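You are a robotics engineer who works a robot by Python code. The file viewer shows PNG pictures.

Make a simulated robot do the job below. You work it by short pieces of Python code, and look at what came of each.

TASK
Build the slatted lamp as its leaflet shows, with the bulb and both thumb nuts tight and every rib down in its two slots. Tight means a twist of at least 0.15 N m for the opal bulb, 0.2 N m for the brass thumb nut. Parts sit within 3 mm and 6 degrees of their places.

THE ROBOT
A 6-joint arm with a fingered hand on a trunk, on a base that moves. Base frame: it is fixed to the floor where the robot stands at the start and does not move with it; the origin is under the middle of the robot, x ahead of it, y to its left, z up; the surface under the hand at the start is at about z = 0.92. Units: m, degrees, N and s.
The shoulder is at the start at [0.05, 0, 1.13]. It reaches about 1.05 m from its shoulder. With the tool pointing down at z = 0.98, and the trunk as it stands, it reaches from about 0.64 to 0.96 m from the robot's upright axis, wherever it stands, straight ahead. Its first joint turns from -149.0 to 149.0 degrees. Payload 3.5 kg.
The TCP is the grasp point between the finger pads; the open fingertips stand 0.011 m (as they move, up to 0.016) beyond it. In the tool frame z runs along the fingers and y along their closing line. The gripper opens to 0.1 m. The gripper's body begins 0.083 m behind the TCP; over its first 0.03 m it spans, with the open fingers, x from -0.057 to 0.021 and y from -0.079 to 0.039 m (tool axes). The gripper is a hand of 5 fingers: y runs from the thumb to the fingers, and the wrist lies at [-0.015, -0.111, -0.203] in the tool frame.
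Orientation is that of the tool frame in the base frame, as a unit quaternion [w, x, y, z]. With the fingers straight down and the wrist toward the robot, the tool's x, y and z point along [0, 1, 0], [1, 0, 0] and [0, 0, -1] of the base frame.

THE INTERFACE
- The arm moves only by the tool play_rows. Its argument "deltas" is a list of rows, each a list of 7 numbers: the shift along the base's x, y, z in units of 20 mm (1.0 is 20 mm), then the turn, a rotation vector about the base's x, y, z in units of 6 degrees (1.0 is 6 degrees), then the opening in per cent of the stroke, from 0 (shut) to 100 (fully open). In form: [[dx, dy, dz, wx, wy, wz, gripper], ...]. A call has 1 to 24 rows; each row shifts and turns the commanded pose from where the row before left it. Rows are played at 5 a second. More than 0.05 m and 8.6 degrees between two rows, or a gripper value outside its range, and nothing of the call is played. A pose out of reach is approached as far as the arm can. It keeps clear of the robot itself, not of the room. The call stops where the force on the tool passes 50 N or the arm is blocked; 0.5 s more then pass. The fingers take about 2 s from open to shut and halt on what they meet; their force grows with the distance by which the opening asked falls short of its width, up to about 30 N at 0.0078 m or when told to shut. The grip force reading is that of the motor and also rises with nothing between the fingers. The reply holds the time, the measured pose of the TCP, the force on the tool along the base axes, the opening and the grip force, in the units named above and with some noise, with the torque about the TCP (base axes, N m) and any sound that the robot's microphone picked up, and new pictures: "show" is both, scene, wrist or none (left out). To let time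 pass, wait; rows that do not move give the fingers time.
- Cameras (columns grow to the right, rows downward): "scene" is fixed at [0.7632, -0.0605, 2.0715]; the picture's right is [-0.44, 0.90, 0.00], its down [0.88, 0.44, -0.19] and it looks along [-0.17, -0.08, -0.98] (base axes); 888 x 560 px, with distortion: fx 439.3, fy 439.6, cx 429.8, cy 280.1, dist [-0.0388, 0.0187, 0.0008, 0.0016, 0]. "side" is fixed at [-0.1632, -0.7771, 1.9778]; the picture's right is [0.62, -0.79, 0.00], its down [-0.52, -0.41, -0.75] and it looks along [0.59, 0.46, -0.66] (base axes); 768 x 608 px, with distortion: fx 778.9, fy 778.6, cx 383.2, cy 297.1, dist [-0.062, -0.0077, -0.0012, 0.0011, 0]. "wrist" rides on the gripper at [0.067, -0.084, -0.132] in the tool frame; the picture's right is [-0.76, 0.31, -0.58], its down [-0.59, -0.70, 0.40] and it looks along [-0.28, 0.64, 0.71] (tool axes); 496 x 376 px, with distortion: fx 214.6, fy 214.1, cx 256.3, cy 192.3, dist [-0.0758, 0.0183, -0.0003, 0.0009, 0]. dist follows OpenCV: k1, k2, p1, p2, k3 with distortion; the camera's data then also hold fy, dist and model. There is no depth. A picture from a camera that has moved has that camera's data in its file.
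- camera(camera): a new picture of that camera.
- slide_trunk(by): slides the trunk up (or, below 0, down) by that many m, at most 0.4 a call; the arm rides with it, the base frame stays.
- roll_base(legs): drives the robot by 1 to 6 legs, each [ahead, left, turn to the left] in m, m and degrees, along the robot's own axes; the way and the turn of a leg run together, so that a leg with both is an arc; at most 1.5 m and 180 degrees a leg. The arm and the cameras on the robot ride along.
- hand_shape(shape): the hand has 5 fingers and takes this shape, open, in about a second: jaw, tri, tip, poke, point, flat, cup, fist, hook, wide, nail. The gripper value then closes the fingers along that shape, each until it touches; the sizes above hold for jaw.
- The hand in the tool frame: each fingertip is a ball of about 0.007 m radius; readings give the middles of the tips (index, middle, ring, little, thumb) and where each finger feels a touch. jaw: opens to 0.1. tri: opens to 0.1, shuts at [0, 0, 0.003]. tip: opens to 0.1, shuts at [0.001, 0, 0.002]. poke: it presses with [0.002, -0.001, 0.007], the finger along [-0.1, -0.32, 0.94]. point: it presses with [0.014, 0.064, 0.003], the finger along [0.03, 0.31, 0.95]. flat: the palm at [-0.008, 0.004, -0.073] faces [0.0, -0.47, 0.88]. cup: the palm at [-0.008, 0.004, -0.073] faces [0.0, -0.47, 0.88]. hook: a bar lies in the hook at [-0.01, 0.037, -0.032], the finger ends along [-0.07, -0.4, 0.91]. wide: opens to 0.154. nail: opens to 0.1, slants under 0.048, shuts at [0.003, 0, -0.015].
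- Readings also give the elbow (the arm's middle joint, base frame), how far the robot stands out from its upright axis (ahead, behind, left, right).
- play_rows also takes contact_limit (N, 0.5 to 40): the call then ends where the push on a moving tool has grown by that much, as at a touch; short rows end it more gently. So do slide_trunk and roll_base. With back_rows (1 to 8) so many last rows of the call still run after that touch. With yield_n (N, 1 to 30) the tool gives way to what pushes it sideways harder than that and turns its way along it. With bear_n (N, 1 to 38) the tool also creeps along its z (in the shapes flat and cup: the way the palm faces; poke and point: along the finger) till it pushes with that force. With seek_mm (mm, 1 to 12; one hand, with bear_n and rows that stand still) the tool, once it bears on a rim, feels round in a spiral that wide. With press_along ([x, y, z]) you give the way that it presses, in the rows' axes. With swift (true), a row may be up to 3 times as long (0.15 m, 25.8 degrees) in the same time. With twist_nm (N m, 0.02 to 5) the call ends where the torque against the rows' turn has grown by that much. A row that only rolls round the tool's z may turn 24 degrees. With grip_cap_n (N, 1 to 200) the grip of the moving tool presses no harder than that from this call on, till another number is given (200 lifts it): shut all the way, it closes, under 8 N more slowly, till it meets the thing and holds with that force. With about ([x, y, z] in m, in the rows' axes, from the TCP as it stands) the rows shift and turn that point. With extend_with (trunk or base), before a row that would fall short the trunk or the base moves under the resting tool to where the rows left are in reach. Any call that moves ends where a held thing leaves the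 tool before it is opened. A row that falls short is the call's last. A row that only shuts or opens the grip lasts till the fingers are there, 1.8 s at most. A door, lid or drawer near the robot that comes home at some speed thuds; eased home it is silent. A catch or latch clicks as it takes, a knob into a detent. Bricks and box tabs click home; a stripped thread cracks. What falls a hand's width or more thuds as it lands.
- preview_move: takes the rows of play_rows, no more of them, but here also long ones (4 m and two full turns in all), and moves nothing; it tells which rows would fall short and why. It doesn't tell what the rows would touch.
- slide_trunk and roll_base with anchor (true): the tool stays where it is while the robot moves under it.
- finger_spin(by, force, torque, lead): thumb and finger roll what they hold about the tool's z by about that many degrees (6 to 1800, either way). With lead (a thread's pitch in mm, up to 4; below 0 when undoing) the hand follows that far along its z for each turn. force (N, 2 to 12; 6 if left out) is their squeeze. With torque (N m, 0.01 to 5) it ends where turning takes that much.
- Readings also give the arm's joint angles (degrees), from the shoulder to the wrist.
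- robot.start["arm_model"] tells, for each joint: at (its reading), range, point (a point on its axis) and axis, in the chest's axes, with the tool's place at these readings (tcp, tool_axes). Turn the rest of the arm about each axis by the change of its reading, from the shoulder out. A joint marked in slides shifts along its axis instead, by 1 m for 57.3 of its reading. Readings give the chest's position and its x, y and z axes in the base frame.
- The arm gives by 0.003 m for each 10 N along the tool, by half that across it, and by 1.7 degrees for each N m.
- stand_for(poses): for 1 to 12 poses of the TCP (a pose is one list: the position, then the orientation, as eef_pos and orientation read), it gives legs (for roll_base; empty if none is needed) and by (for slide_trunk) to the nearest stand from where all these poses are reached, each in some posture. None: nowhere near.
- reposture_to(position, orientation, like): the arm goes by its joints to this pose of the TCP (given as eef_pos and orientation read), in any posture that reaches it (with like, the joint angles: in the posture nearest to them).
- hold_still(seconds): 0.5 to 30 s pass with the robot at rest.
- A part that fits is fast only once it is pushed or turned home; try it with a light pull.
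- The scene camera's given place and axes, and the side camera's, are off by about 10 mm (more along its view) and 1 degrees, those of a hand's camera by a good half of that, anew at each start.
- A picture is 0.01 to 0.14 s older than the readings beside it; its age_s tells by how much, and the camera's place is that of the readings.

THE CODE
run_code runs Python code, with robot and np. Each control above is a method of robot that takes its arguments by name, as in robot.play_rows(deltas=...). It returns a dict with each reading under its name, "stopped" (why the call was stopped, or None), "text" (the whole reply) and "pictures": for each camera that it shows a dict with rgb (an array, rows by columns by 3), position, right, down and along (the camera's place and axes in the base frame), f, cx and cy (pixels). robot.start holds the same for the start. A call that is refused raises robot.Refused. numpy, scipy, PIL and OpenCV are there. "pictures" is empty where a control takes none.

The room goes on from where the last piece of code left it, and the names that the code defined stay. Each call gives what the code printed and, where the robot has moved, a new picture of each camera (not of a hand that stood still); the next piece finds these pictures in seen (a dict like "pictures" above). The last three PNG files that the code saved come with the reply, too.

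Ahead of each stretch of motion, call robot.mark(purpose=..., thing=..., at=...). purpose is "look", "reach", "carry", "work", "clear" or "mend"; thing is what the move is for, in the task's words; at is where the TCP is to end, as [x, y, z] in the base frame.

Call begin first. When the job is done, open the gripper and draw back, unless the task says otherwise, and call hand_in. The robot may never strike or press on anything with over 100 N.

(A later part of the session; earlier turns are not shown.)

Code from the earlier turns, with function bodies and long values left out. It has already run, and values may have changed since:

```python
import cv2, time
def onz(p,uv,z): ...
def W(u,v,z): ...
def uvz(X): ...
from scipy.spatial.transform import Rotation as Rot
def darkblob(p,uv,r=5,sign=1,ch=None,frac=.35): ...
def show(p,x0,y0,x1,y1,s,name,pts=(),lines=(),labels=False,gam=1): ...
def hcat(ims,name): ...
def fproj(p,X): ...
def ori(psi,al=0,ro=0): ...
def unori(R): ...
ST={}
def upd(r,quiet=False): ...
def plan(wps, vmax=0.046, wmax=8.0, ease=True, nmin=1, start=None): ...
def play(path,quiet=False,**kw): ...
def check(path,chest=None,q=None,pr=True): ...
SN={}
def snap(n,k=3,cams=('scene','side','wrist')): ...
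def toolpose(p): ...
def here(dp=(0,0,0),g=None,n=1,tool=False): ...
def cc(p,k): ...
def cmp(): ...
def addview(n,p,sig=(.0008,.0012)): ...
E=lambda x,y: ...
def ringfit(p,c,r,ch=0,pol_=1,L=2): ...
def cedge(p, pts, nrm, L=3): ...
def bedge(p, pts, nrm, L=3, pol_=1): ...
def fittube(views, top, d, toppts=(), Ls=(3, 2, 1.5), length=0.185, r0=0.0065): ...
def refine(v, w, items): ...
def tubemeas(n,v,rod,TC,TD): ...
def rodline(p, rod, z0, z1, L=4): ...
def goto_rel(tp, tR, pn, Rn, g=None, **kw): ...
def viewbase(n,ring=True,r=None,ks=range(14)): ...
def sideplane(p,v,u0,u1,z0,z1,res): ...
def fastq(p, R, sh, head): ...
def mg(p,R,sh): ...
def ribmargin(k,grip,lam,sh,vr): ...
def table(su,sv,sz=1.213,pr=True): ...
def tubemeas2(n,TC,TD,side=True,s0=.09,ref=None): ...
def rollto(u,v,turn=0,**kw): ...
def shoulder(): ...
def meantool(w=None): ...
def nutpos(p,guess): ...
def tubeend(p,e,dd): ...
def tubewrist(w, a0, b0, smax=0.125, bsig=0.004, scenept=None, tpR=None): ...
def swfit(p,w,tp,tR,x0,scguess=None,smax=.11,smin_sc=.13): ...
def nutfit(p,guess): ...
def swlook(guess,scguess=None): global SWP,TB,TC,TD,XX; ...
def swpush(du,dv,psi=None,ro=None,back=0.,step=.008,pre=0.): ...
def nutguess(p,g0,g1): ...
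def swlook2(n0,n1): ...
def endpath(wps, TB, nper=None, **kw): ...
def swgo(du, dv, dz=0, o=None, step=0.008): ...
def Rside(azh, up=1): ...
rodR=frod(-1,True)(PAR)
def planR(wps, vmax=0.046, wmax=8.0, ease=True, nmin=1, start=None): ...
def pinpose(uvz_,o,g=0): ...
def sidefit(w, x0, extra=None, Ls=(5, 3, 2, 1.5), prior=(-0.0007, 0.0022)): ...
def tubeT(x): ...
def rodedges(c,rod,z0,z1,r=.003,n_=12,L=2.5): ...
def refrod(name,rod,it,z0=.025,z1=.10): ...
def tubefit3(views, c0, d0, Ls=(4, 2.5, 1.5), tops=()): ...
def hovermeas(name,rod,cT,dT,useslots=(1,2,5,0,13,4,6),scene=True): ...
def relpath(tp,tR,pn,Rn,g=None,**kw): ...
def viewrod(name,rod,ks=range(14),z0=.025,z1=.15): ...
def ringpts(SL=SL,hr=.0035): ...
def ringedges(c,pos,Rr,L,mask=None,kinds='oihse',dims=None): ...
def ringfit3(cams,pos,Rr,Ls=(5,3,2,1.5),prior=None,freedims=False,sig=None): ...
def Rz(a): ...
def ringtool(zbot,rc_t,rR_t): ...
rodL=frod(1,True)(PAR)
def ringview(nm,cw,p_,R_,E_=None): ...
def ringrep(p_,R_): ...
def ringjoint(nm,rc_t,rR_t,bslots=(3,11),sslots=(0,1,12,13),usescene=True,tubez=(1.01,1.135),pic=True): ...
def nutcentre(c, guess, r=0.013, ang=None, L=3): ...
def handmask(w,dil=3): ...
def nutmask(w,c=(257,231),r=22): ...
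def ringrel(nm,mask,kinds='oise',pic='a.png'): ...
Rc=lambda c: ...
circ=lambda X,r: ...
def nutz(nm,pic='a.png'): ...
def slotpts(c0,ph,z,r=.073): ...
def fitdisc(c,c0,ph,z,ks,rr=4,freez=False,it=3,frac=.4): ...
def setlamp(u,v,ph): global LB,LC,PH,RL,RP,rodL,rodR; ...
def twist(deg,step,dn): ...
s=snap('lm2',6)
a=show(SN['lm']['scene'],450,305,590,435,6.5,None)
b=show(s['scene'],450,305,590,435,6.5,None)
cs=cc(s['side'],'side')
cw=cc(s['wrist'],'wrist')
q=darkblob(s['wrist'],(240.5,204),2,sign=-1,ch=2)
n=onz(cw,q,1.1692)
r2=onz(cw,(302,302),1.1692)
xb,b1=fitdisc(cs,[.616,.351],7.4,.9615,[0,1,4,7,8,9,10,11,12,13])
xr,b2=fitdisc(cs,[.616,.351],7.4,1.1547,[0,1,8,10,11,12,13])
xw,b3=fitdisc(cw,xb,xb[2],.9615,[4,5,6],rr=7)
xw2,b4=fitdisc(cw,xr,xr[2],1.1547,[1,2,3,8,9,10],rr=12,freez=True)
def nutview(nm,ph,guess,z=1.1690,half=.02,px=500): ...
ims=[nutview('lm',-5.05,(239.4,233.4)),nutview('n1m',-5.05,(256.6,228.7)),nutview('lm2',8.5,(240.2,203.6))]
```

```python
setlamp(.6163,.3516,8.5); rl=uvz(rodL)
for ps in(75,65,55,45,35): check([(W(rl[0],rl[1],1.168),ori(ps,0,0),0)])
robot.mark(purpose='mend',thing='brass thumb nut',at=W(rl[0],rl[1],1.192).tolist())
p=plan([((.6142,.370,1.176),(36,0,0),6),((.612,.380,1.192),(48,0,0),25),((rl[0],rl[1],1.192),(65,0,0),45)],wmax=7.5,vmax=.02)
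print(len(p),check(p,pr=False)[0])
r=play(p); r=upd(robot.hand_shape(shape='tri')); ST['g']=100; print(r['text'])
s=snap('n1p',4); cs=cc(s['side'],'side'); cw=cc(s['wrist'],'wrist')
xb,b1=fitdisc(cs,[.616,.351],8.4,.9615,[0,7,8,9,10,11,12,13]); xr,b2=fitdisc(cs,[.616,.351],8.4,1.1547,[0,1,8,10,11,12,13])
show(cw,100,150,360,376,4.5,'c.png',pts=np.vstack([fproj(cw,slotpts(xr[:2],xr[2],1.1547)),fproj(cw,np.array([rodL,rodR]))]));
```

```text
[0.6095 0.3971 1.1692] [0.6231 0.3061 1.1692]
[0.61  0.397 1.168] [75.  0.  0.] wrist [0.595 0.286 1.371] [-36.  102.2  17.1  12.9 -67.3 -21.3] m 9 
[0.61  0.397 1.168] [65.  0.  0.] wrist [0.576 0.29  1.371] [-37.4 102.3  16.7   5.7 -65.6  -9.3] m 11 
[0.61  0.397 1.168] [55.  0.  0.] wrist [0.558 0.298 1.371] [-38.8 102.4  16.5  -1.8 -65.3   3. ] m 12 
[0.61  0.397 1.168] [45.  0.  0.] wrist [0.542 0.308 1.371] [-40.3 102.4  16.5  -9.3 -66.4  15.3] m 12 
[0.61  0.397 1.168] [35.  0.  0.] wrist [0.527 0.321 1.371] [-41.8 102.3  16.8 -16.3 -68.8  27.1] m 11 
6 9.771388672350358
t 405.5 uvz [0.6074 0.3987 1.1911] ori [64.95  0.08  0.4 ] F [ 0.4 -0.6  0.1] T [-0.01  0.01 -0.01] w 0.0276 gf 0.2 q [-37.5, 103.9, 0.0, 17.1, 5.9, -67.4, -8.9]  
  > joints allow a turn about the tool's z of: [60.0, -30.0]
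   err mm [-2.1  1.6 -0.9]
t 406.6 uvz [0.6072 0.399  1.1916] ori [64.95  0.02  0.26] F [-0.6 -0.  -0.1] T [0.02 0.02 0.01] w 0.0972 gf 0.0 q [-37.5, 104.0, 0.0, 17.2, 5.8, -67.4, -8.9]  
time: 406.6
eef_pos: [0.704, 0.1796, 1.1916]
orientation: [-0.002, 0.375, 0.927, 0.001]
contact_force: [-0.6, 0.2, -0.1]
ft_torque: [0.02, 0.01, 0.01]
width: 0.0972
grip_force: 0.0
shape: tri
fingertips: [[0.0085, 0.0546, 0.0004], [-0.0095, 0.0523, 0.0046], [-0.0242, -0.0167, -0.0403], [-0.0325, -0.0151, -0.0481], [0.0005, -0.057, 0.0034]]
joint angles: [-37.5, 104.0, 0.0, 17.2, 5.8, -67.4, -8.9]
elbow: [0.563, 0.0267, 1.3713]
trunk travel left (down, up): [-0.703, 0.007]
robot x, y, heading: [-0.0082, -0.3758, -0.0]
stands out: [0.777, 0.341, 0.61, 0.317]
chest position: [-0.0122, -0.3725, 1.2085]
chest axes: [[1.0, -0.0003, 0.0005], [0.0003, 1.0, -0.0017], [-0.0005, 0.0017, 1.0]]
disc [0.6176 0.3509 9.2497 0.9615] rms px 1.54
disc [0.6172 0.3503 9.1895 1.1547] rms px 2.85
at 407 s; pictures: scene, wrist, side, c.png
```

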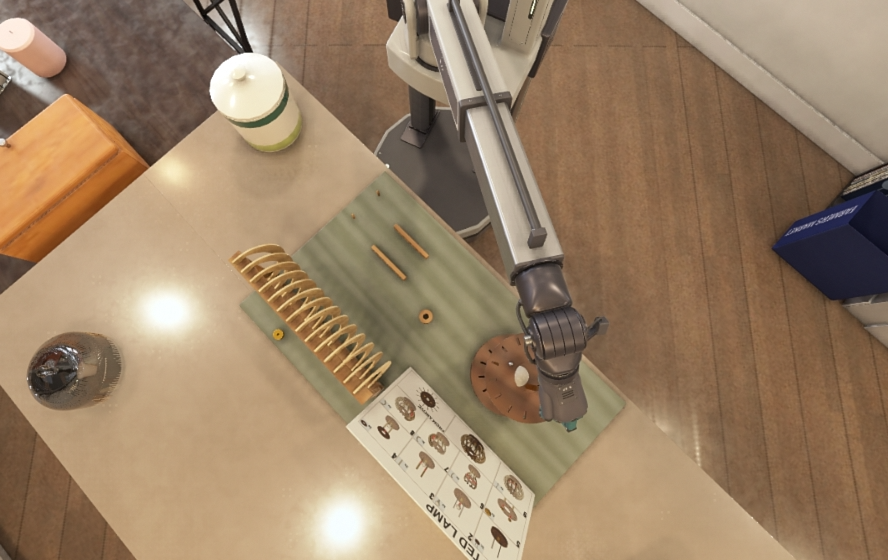

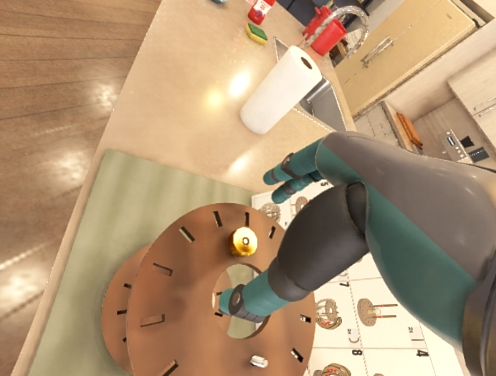

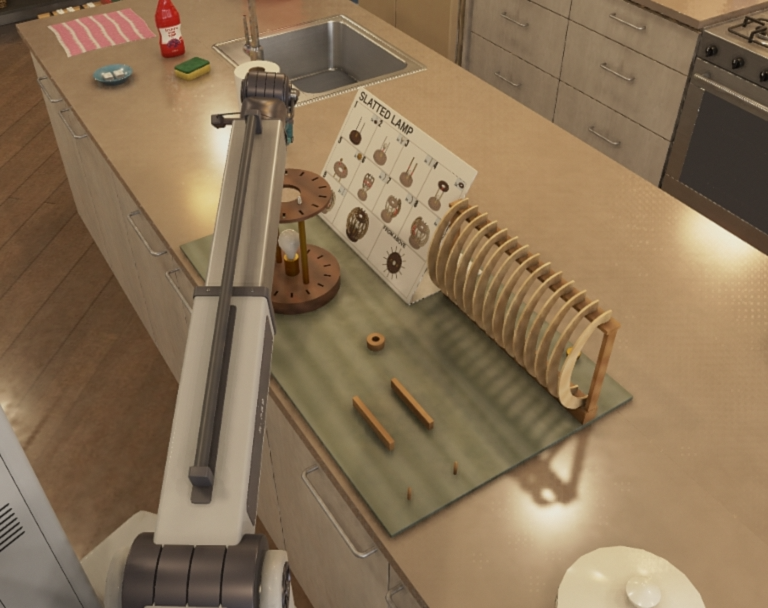

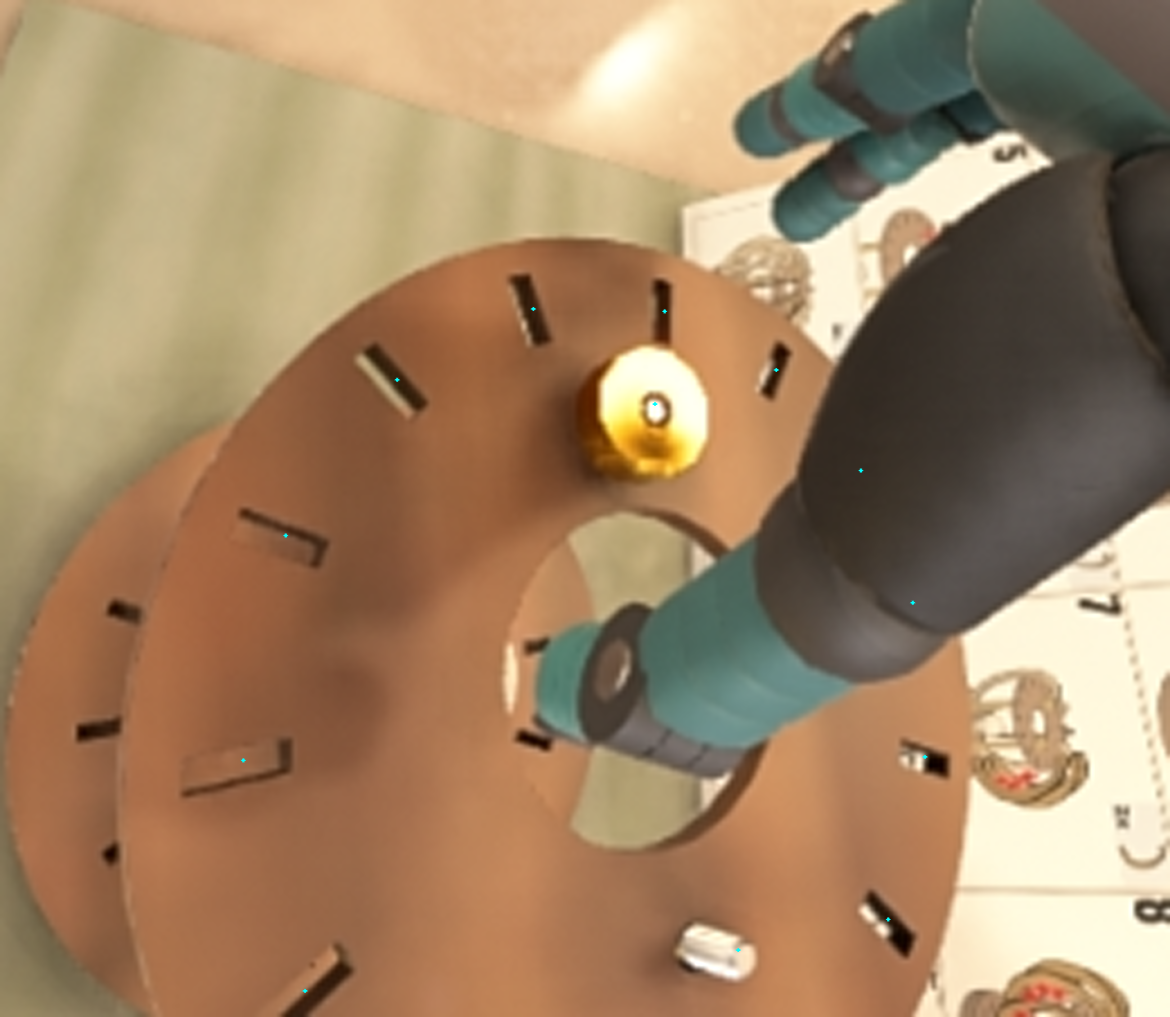

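```python
xb,b1=fitdisc(cs,[.617,.351],8.8,.9615,[0,9,10,11,12,13]); xr,b2=fitdisc(cs,[.617,.351],8.8,1.1547,[0,1,10,11,12,13])
w=s['wrist']; q=darkblob(w,(245.2,240.6),2,sign=-1,ch=2); n=onz(cw,q,1.1692); print(q,uvz(n),uvz(toolpose(w)[0]),uvz(ST['p']))
setlamp(*((xb[:3]+xr[:3])/2))
show(cs,225,160,365,330,5.5,'a.png',pts=np.vstack([b1,b2]));
```

```text
disc [0.6178 0.351  9.1366 0.9615] rms px 0.12
disc [0.6171 0.3499 9.4339 1.1547] rms px 0.10
[245.1432 240.661 ] [0.6096 0.3959 1.1692] [0.6067 0.3983 1.193 ] [0.6072 0.399  1.1916]
[0.61   0.3959 1.1692] [0.6249 0.3051 1.1692]
at 407 s; pictures: a.png
```

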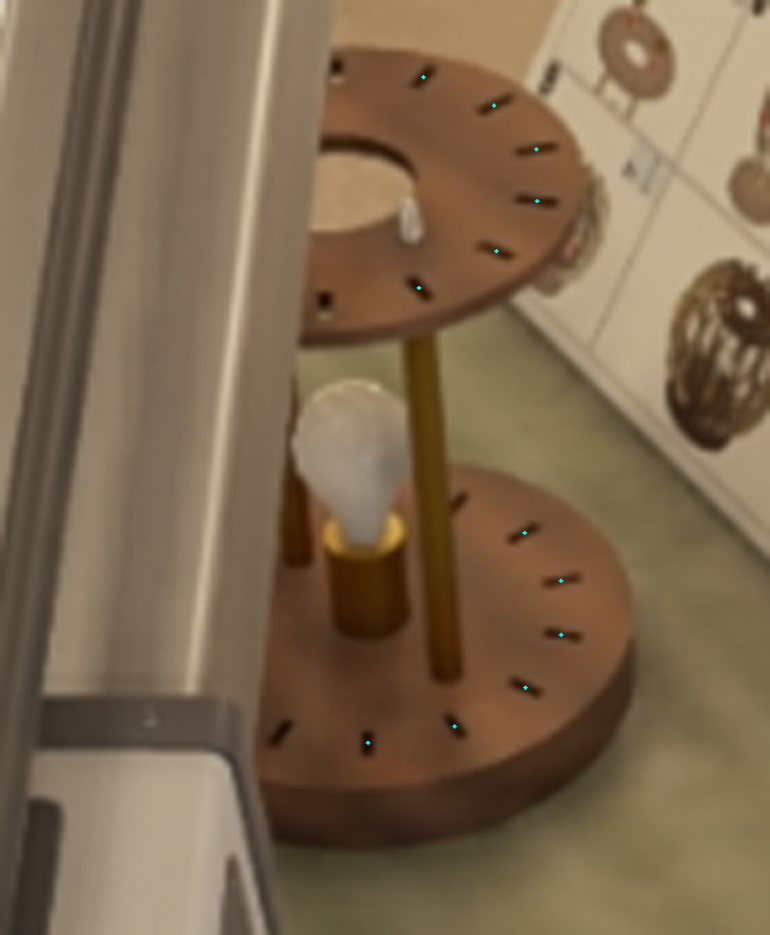

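```python
tp=(toolpose(w)[0]+ST['p'])/2; tgt=W(.6098,.3959,1.1677); d=tgt-tp; c0_=ST['cp'].copy(); R0=ST['cR']
robot.mark(purpose='mend',thing='brass thumb nut',at=tgt.tolist())
p=[(c0_+d*[f,f,g_],R0,o) for f,g_,o in((.5,.15,75),(1,.4,55),(1,.7,42),(1,.9,38),(1,1,38),(1,1,38))]
r=play(p,grip_cap_n=16); print(r['text'])
s=snap('n1q',3); w=s['wrist']; show(w,220,195,295,265,12,'a.png'); cw=cc(w,'wrist'); q=darkblob(w,(259,231),2,sign=-1,ch=2); print(q,uvz(onz(cw,q,1.1692)),uvz(toolpose(w)[0]))
```

```text
t 408.2 uvz [0.6103 0.3965 1.1677] ori [64.95  0.02  0.26] F [ 0.5  0.5 -0.3] T [-0.02 -0.01  0.02] w 0.0416 gf 3.3 q [-37.2, 102.2, 0.0, 16.8, 6.1, -65.7, -9.5]  
  > joints allow a turn about the tool's z of: [60.0, -30.0]
   err mm [-2.1  2.1  0.3]
time: 408.2
eef_pos: [0.7061, 0.1762, 1.1677]
orientation: [-0.002, 0.375, 0.927, 0.001]
contact_force: [0.6, 0.3, -0.3]
ft_torque: [-0.02, 0.0, 0.02]
width: 0.0416
grip_force: 3.3
shape: tri
fingertips: [[0.0098, 0.0261, 0.0035], [-0.0085, 0.0251, 0.0036], [-0.0243, -0.0163, -0.0408], [-0.0329, -0.0156, -0.0487], [0.0003, -0.031, 0.0029]]
joint angles: [-37.2, 102.2, 0.0, 16.8, 6.1, -65.7, -9.5]
elbow: [0.5671, 0.0232, 1.3484]
joints allow a turn about the tool's z of: [60.0, -30.0]
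trunk travel left (down, up): [-0.703, 0.007]
robot x, y, heading: [-0.0082, -0.3758, -0.0]
stands out: [0.777, 0.341, 0.594, 0.317]
chest position: [-0.0122, -0.3725, 1.2085]
chest axes: [[1.0, -0.0003, 0.0005], [0.0003, 1.0, -0.0017], [-0.0005, 0.0017, 1.0]]
[259.2398 228.7042] [0.61   0.3968 1.1692] [0.6102 0.3961 1.1673]
at 408 s; pictures: scene, wrist, side, a.png
```

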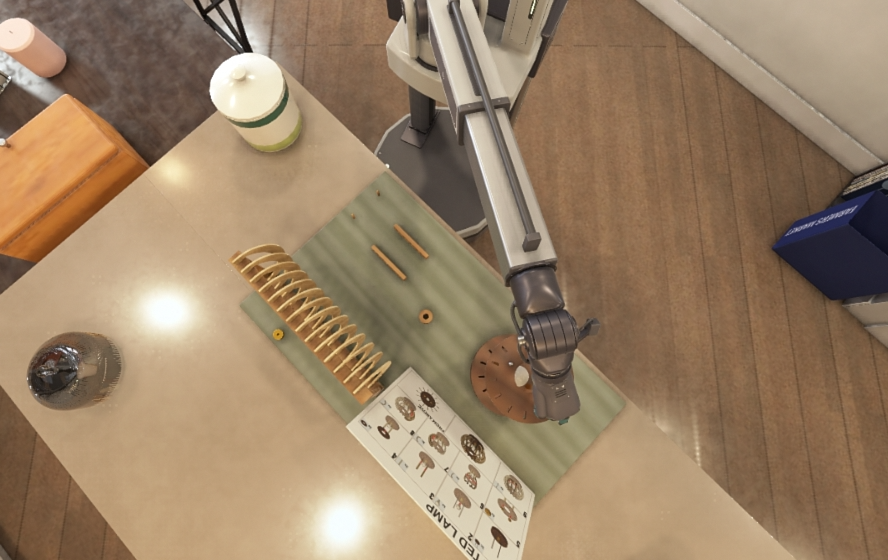

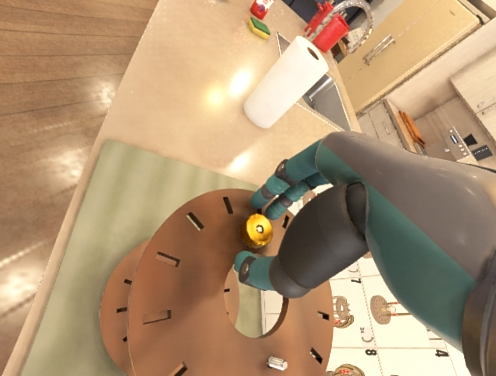

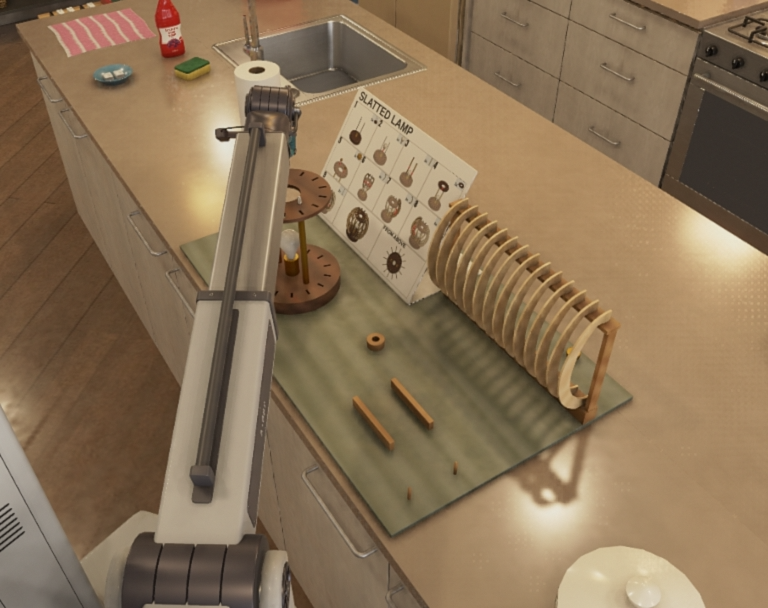

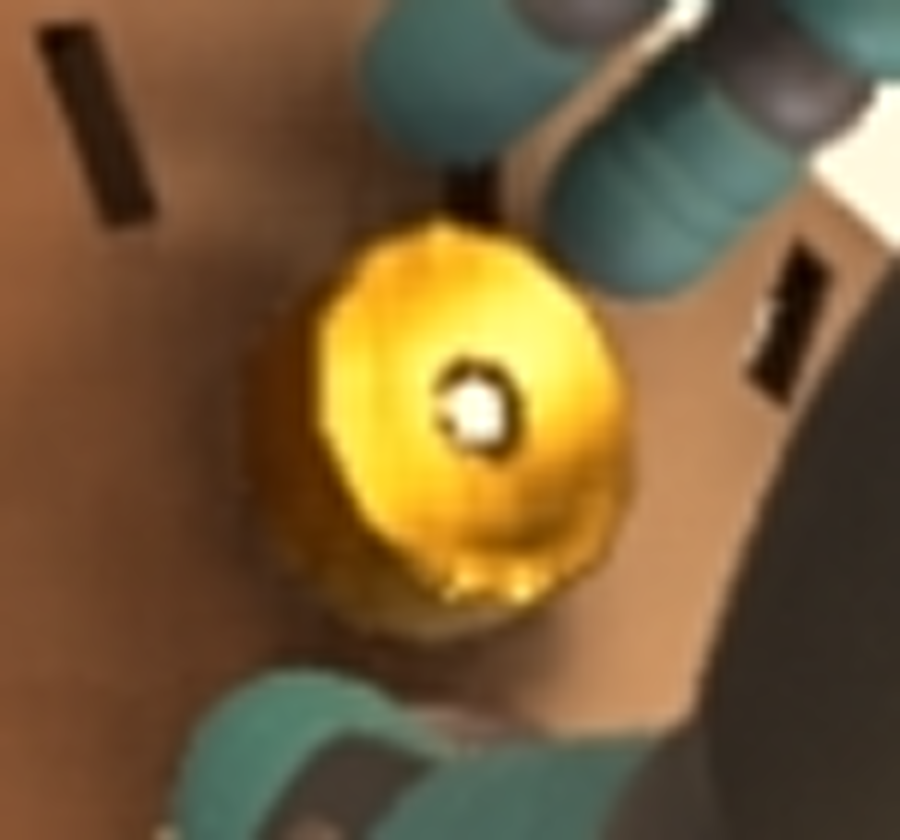

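```python
robot.mark(purpose='work',thing='brass thumb nut',at=tgt.tolist())
r=play(here(g=0,n=3),grip_cap_n=16); print(r['fingertips'])
r=twist(8,2,.2); print(r['fingertips'])
s=snap('n1r',3); show(s['wrist'],220,195,295,265,12,'a.png');
```

```text
t 410.3 uvz [0.6098 0.3969 1.1675] ori [65.06 -0.15  0.06] F [-1.3  1.   1.3] T [ 0.01 -0.01 -0.01] w 0.0161 gf 16.3 q [-37.2, 102.2, 0.0, 16.8, 6.1, -65.7, -9.5]  
  > mean force: [-0.18, 0.51, 0.05]
  > touch: [[0.0063, 0.0092, 0.0045], [-0.008, 0.0101, 0.0021], -, -, [-0.0001, -0.0132, 0.0032]]
  > joints allow a turn about the tool's z of: [60.0, -30.0]
   err mm [-2.6  2.5  0.1]
[[0.0083, 0.0133, 0.004], [-0.009, 0.0153, 0.0034], [-0.0245, -0.0191, -0.0493], [-0.031, -0.0184, -0.0596], [0.0003, -0.0179, 0.0035]]
t 411.6 uvz [0.6098 0.3971 1.1665] ori [57.3  -0.05  0.1 ] F [-1.2  3.  -0.1] T [-0.   -0.02  0.04] w 0.0156 gf 15.7 q [-38.4, 102.3, 0.0, 16.6, 0.2, -65.3, 0.1]  
  > touch: [[0.0056, 0.0089, 0.0026], [-0.0074, 0.011, 0.0034], -, -, [-0.0024, -0.0123, 0.0019]]
  > joints allow a turn about the tool's z of: [50.0, -40.0]
   err mm [-2.5  2.7 -0.9]
[[0.0087, 0.0131, 0.0033], [-0.0094, 0.0147, 0.0036], [-0.0226, -0.0183, -0.0545], [-0.0322, -0.0168, -0.063], [-0.0019, -0.0169, 0.0026]]
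at 412 s; pictures: scene, wrist, side, a.png
```

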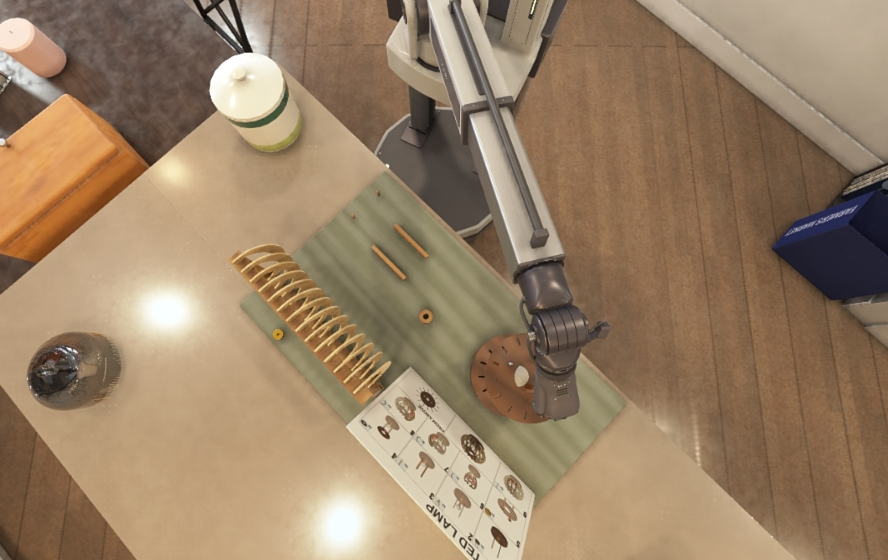

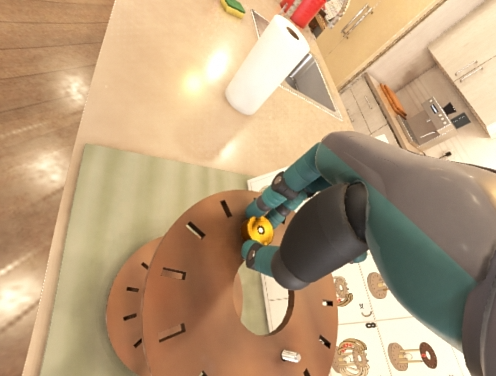

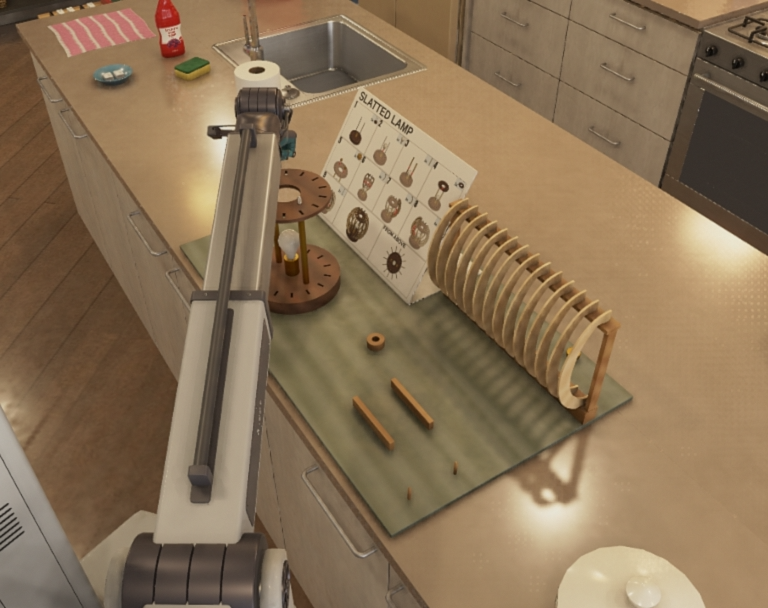

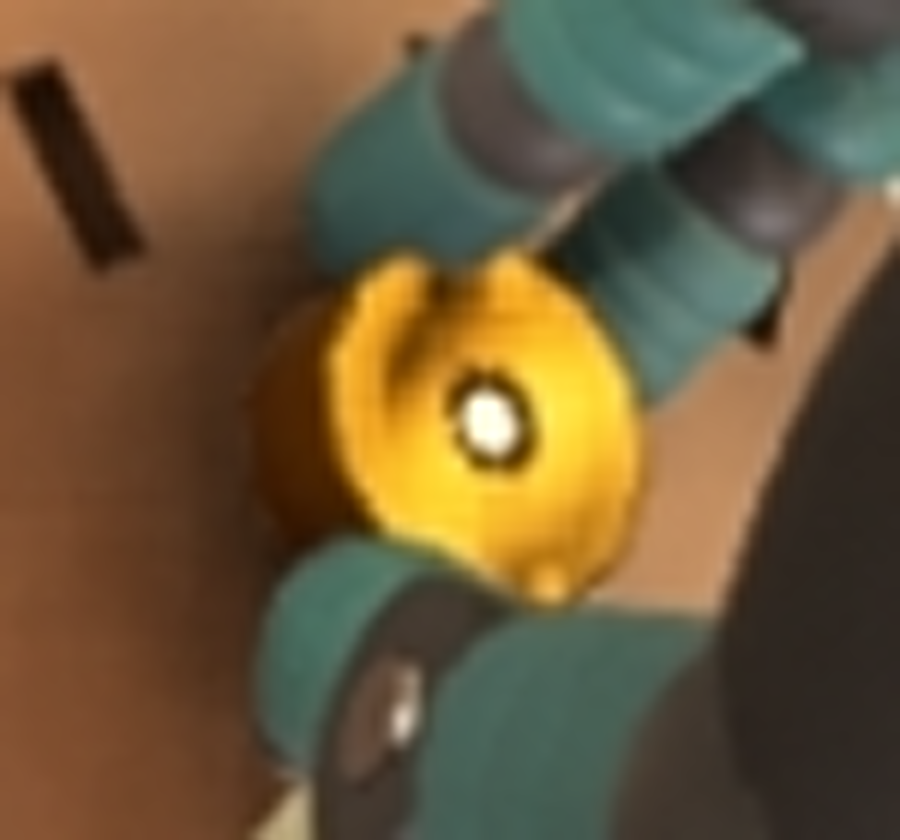

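```python
def twstep(deg,F,k=.0005,pre=.00012):
    Fh=np.array([F[0],F[1],0.]); d=Fh*k+ST['cR'][:,0]*pre*deg
    R=Rot.from_euler('z',-deg,degrees=True).as_matrix()@ST['cR']; p=[(ST['cp']+d,R,0)]*3
    r=play(p,quiet=True); m=np.array(r.get('mean force',r['contact_force'])); t=r['touch']
    print('psi %.1f'%unori(ST['R'])[0],'p',uvz(ST['p']).round(4),'Ftool',(ST['R'].T@m).round(1),'Tz',r['ft_torque'][2],'gf',r['grip_force'],'tips',[np.round(np.array(r['fingertips'][i])*1e3,1).tolist() for i in(0,1,4)])
    return r,m
m=np.array(ST['r']['contact_force'])
for i in range(4):
    r,m=twstep(3,m)
    if r['ft_torque'][2]>.24 or r['fingertips'][4][0]<-.008 or np.linalg.norm(m[:2])>4.5: break
s=snap('n1s',3); show(s['wrist'],220,195,295,265,12,'a.png');
```

```text
psi 54.4 p [0.609  0.398  1.1667] Ftool [ 1.  -0.6  0.3] Tz 0.09 gf 15.7 tips [[9.0, 11.3, 3.2], [-9.4, 14.7, 3.6], [-2.1, -17.7, 1.6]]
psi 51.1 p [0.6088 0.3984 1.1667] Ftool [-1.1 -0.4  0.1] Tz 0.09 gf 16.2 tips [[9.0, 11.3, 3.2], [-9.4, 14.7, 3.6], [-2.1, -17.7, 1.6]]
psi 48.6 p [0.6084 0.3979 1.1674] Ftool [-2.   1.7 -0.2] Tz 0.14 gf 16.0 tips [[9.0, 11.3, 3.2], [-8.8, 16.1, 4.5], [-0.7, -18.6, 3.7]]
psi 45.2 p [0.6088 0.3977 1.1673] Ftool [-0.2  0.   0.4] Tz 0.18 gf 16.7 tips [[8.7, 10.9, 3.3], [-8.3, 15.2, 3.5], [-0.6, -18.2, 2.0]]
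at 415 s; pictures: scene, wrist, side, a.png
```

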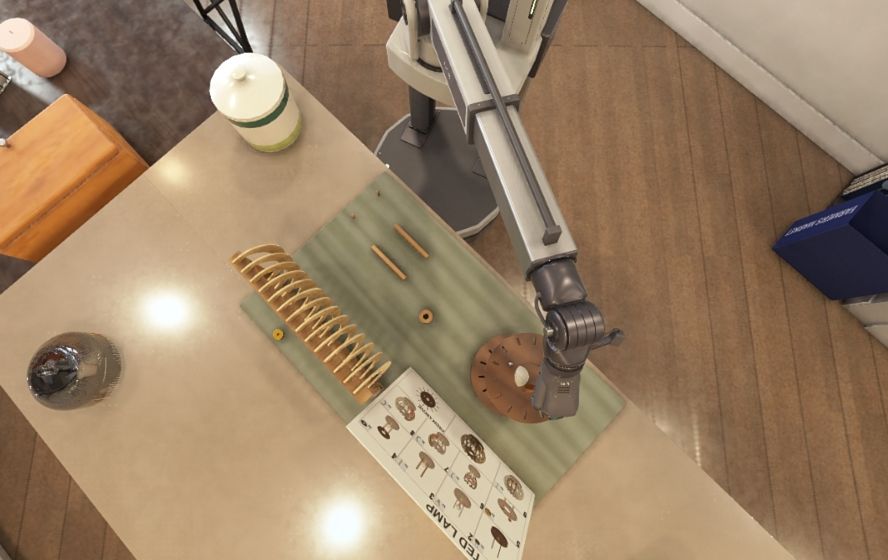

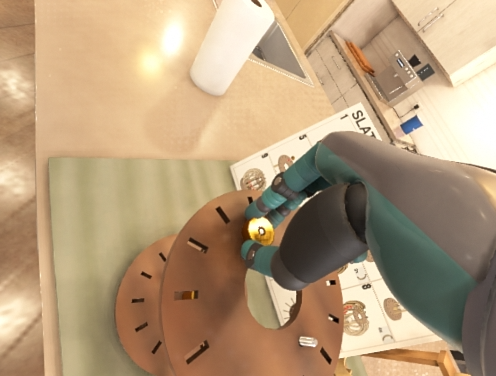

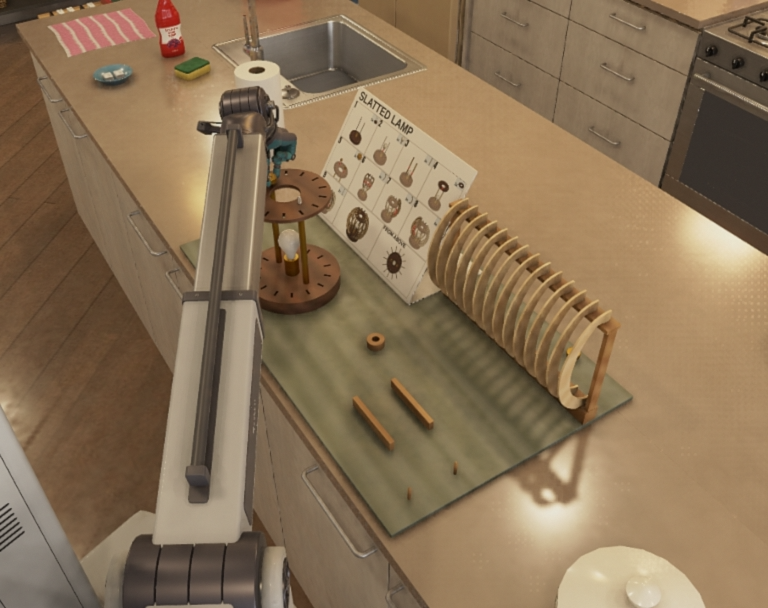

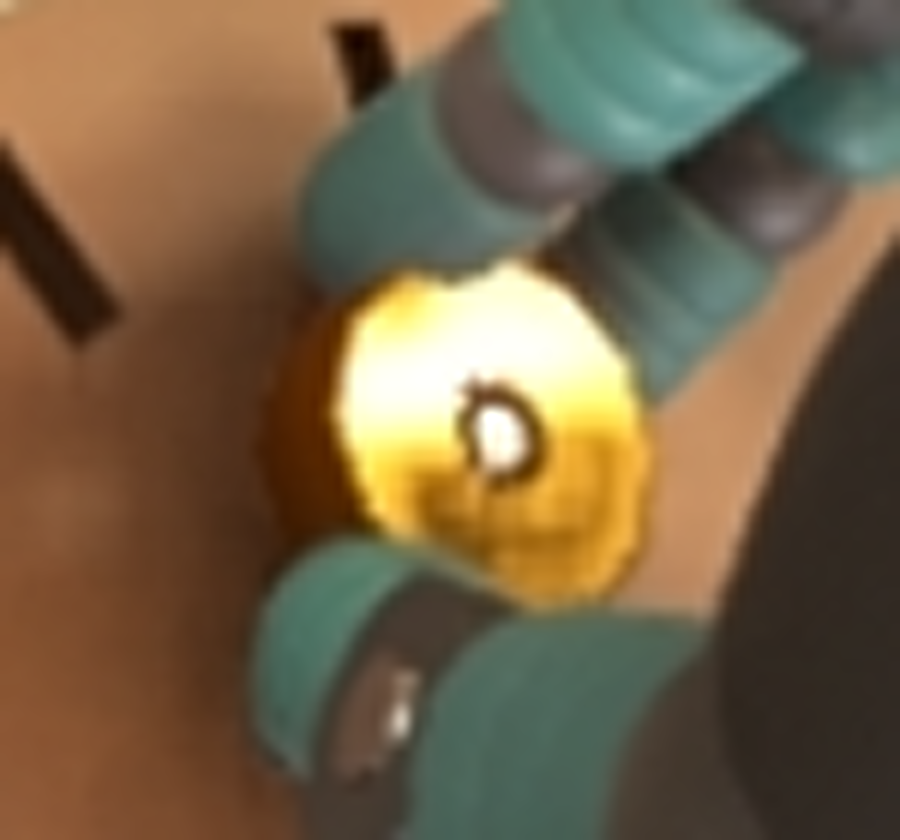

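```python
for i in range(4):
    r,m=twstep(3,m,k=.0004,pre=.00005)
    if r['ft_torque'][2]>.245 or abs(r['fingertips'][4][0])>.007 or np.linalg.norm(m[:2])>4.5: break
s=snap('n1t',3); show(s['wrist'],220,195,295,265,12,'a.png');
def rodtip(nm,g): return darkblob(SN[nm]['wrist'],g,2,sign=-1,ch=2)
hcat([nutview(nm,9.2,rodtip(nm,g)) for nm,g in(('n1q',(259,229)),('n1s',(261,231)),('n1t',(261,231)))],'b.png')
```

```text
psi 42.6 p [0.6087 0.3977 1.1673] Ftool [ 1.1 -0.3  0.4] Tz 0.21 gf 16.1 tips [[8.7, 10.9, 3.3], [-8.3, 15.2, 3.5], [-0.6, -18.2, 2.0]]
psi 39.5 p [0.6084 0.3981 1.1674] Ftool [ 0.2 -0.   0.4] Tz 0.25 gf 16.1 tips [[8.7, 10.9, 3.3], [-8.3, 15.2, 3.5], [-0.6, -18.2, 2.0]]
at 416 s; pictures: scene, wrist, side, a.png, b.png
```

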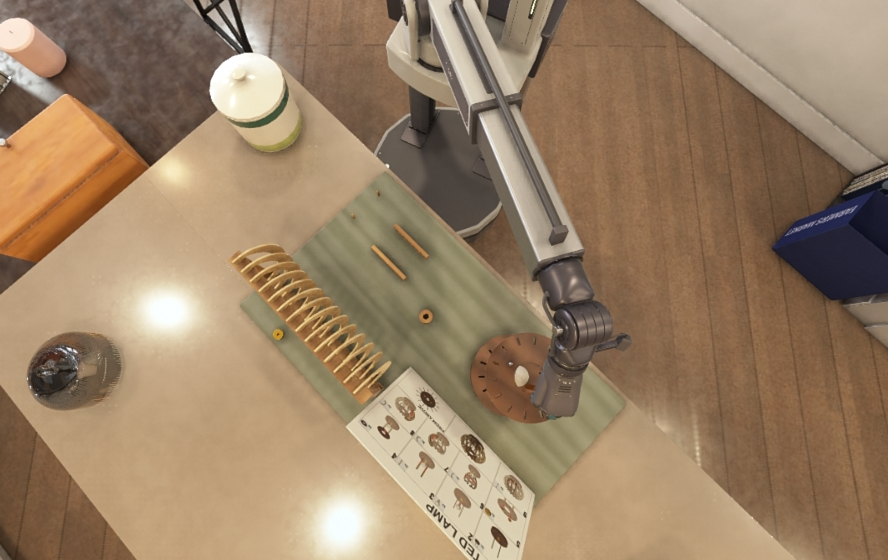

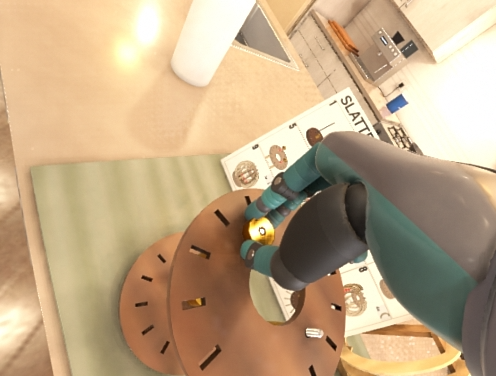

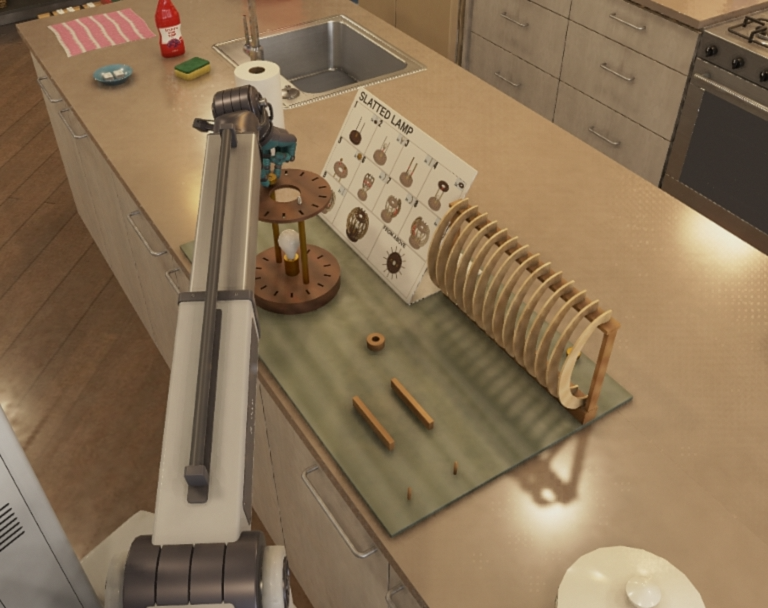

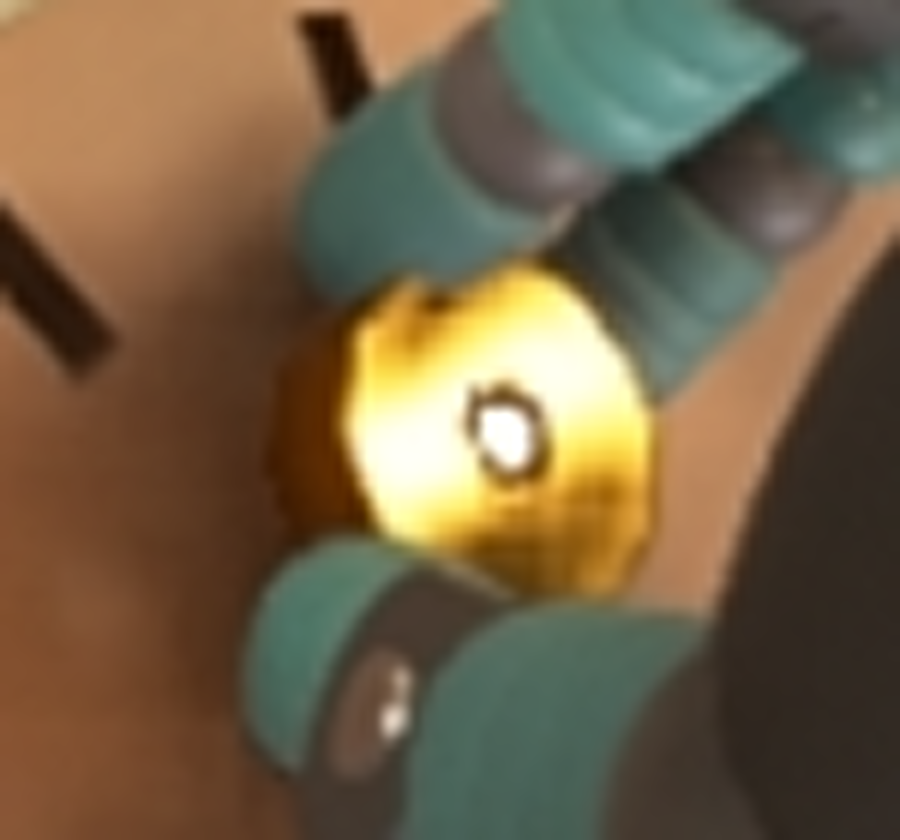

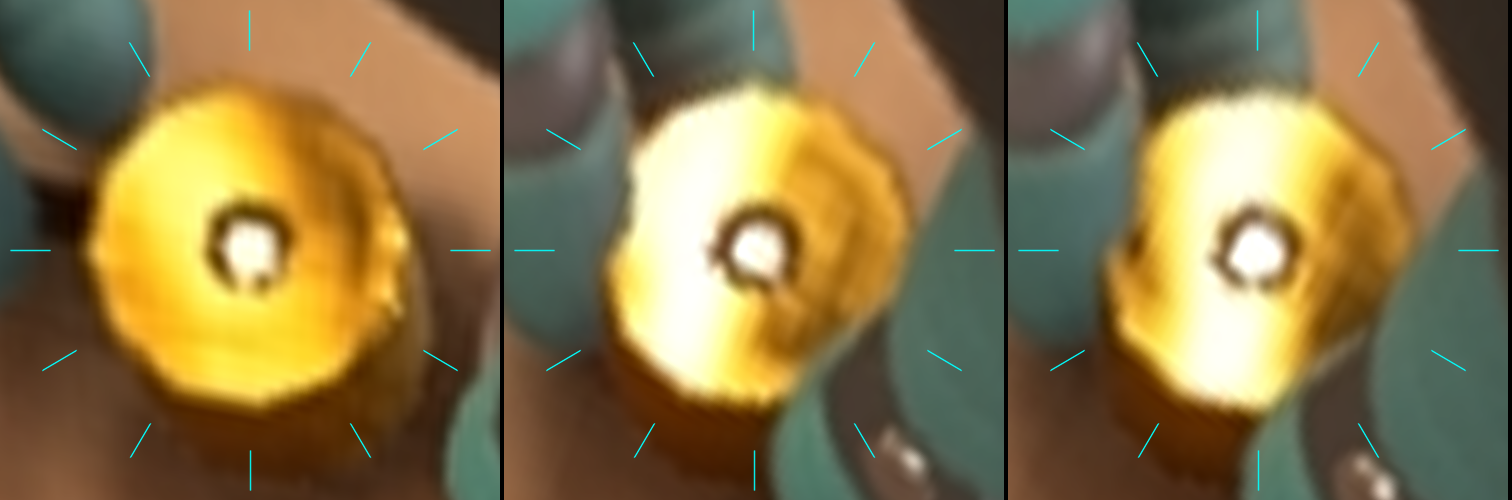

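```python
s=snap('rk',6,cams=('scene','side')); cs=cc(s['side'],'side'); cn=cc(s['scene'],'scene')
def boxl(u0,u1,v0,v1,z0,z1):
    C=lambda i,j,k:W((u0,u1)[i],(v0,v1)[j],(z0,z1)[k]); L=[]
    for a in range(2):
        for b in range(2): L+=[[C(0,a,b),C(1,a,b)],[C(a,0,b),C(a,1,b)],[C(a,b,0),C(a,b,1)]]
    return [np.array(l) for l in L]
Ls=boxl(.85,.885,-.257,.15,1.143,1.153)+boxl(.85,.885,-.257,.15,.9316,.962)
a=show(cs,540,290,650,440,7,None); b=show(cs,540,290,650,440,7,None,lines=[fproj(cs,np.linspace(l[0],l[1],8)) for l in Ls],pts=fproj(cs,W(.9533,-.1278,.946))); hcat([a,b],'a.png')
a=show(cn,215,230,325,360,7.5,None); b=show(cn,215,230,325,360,7.5,None,lines=[fproj(cn,np.linspace(l[0],l[1],8)) for l in Ls],pts=fproj(cn,W(.9533,-.1278,.946))); hcat([a,b],'b.png')
hcat([show(SN[n]['wrist'],0,0,496,376,1.9,None) for n in('t6','t8')],'c.png')
```

```text
at 416 s; pictures: a.png, b.png, c.png
```

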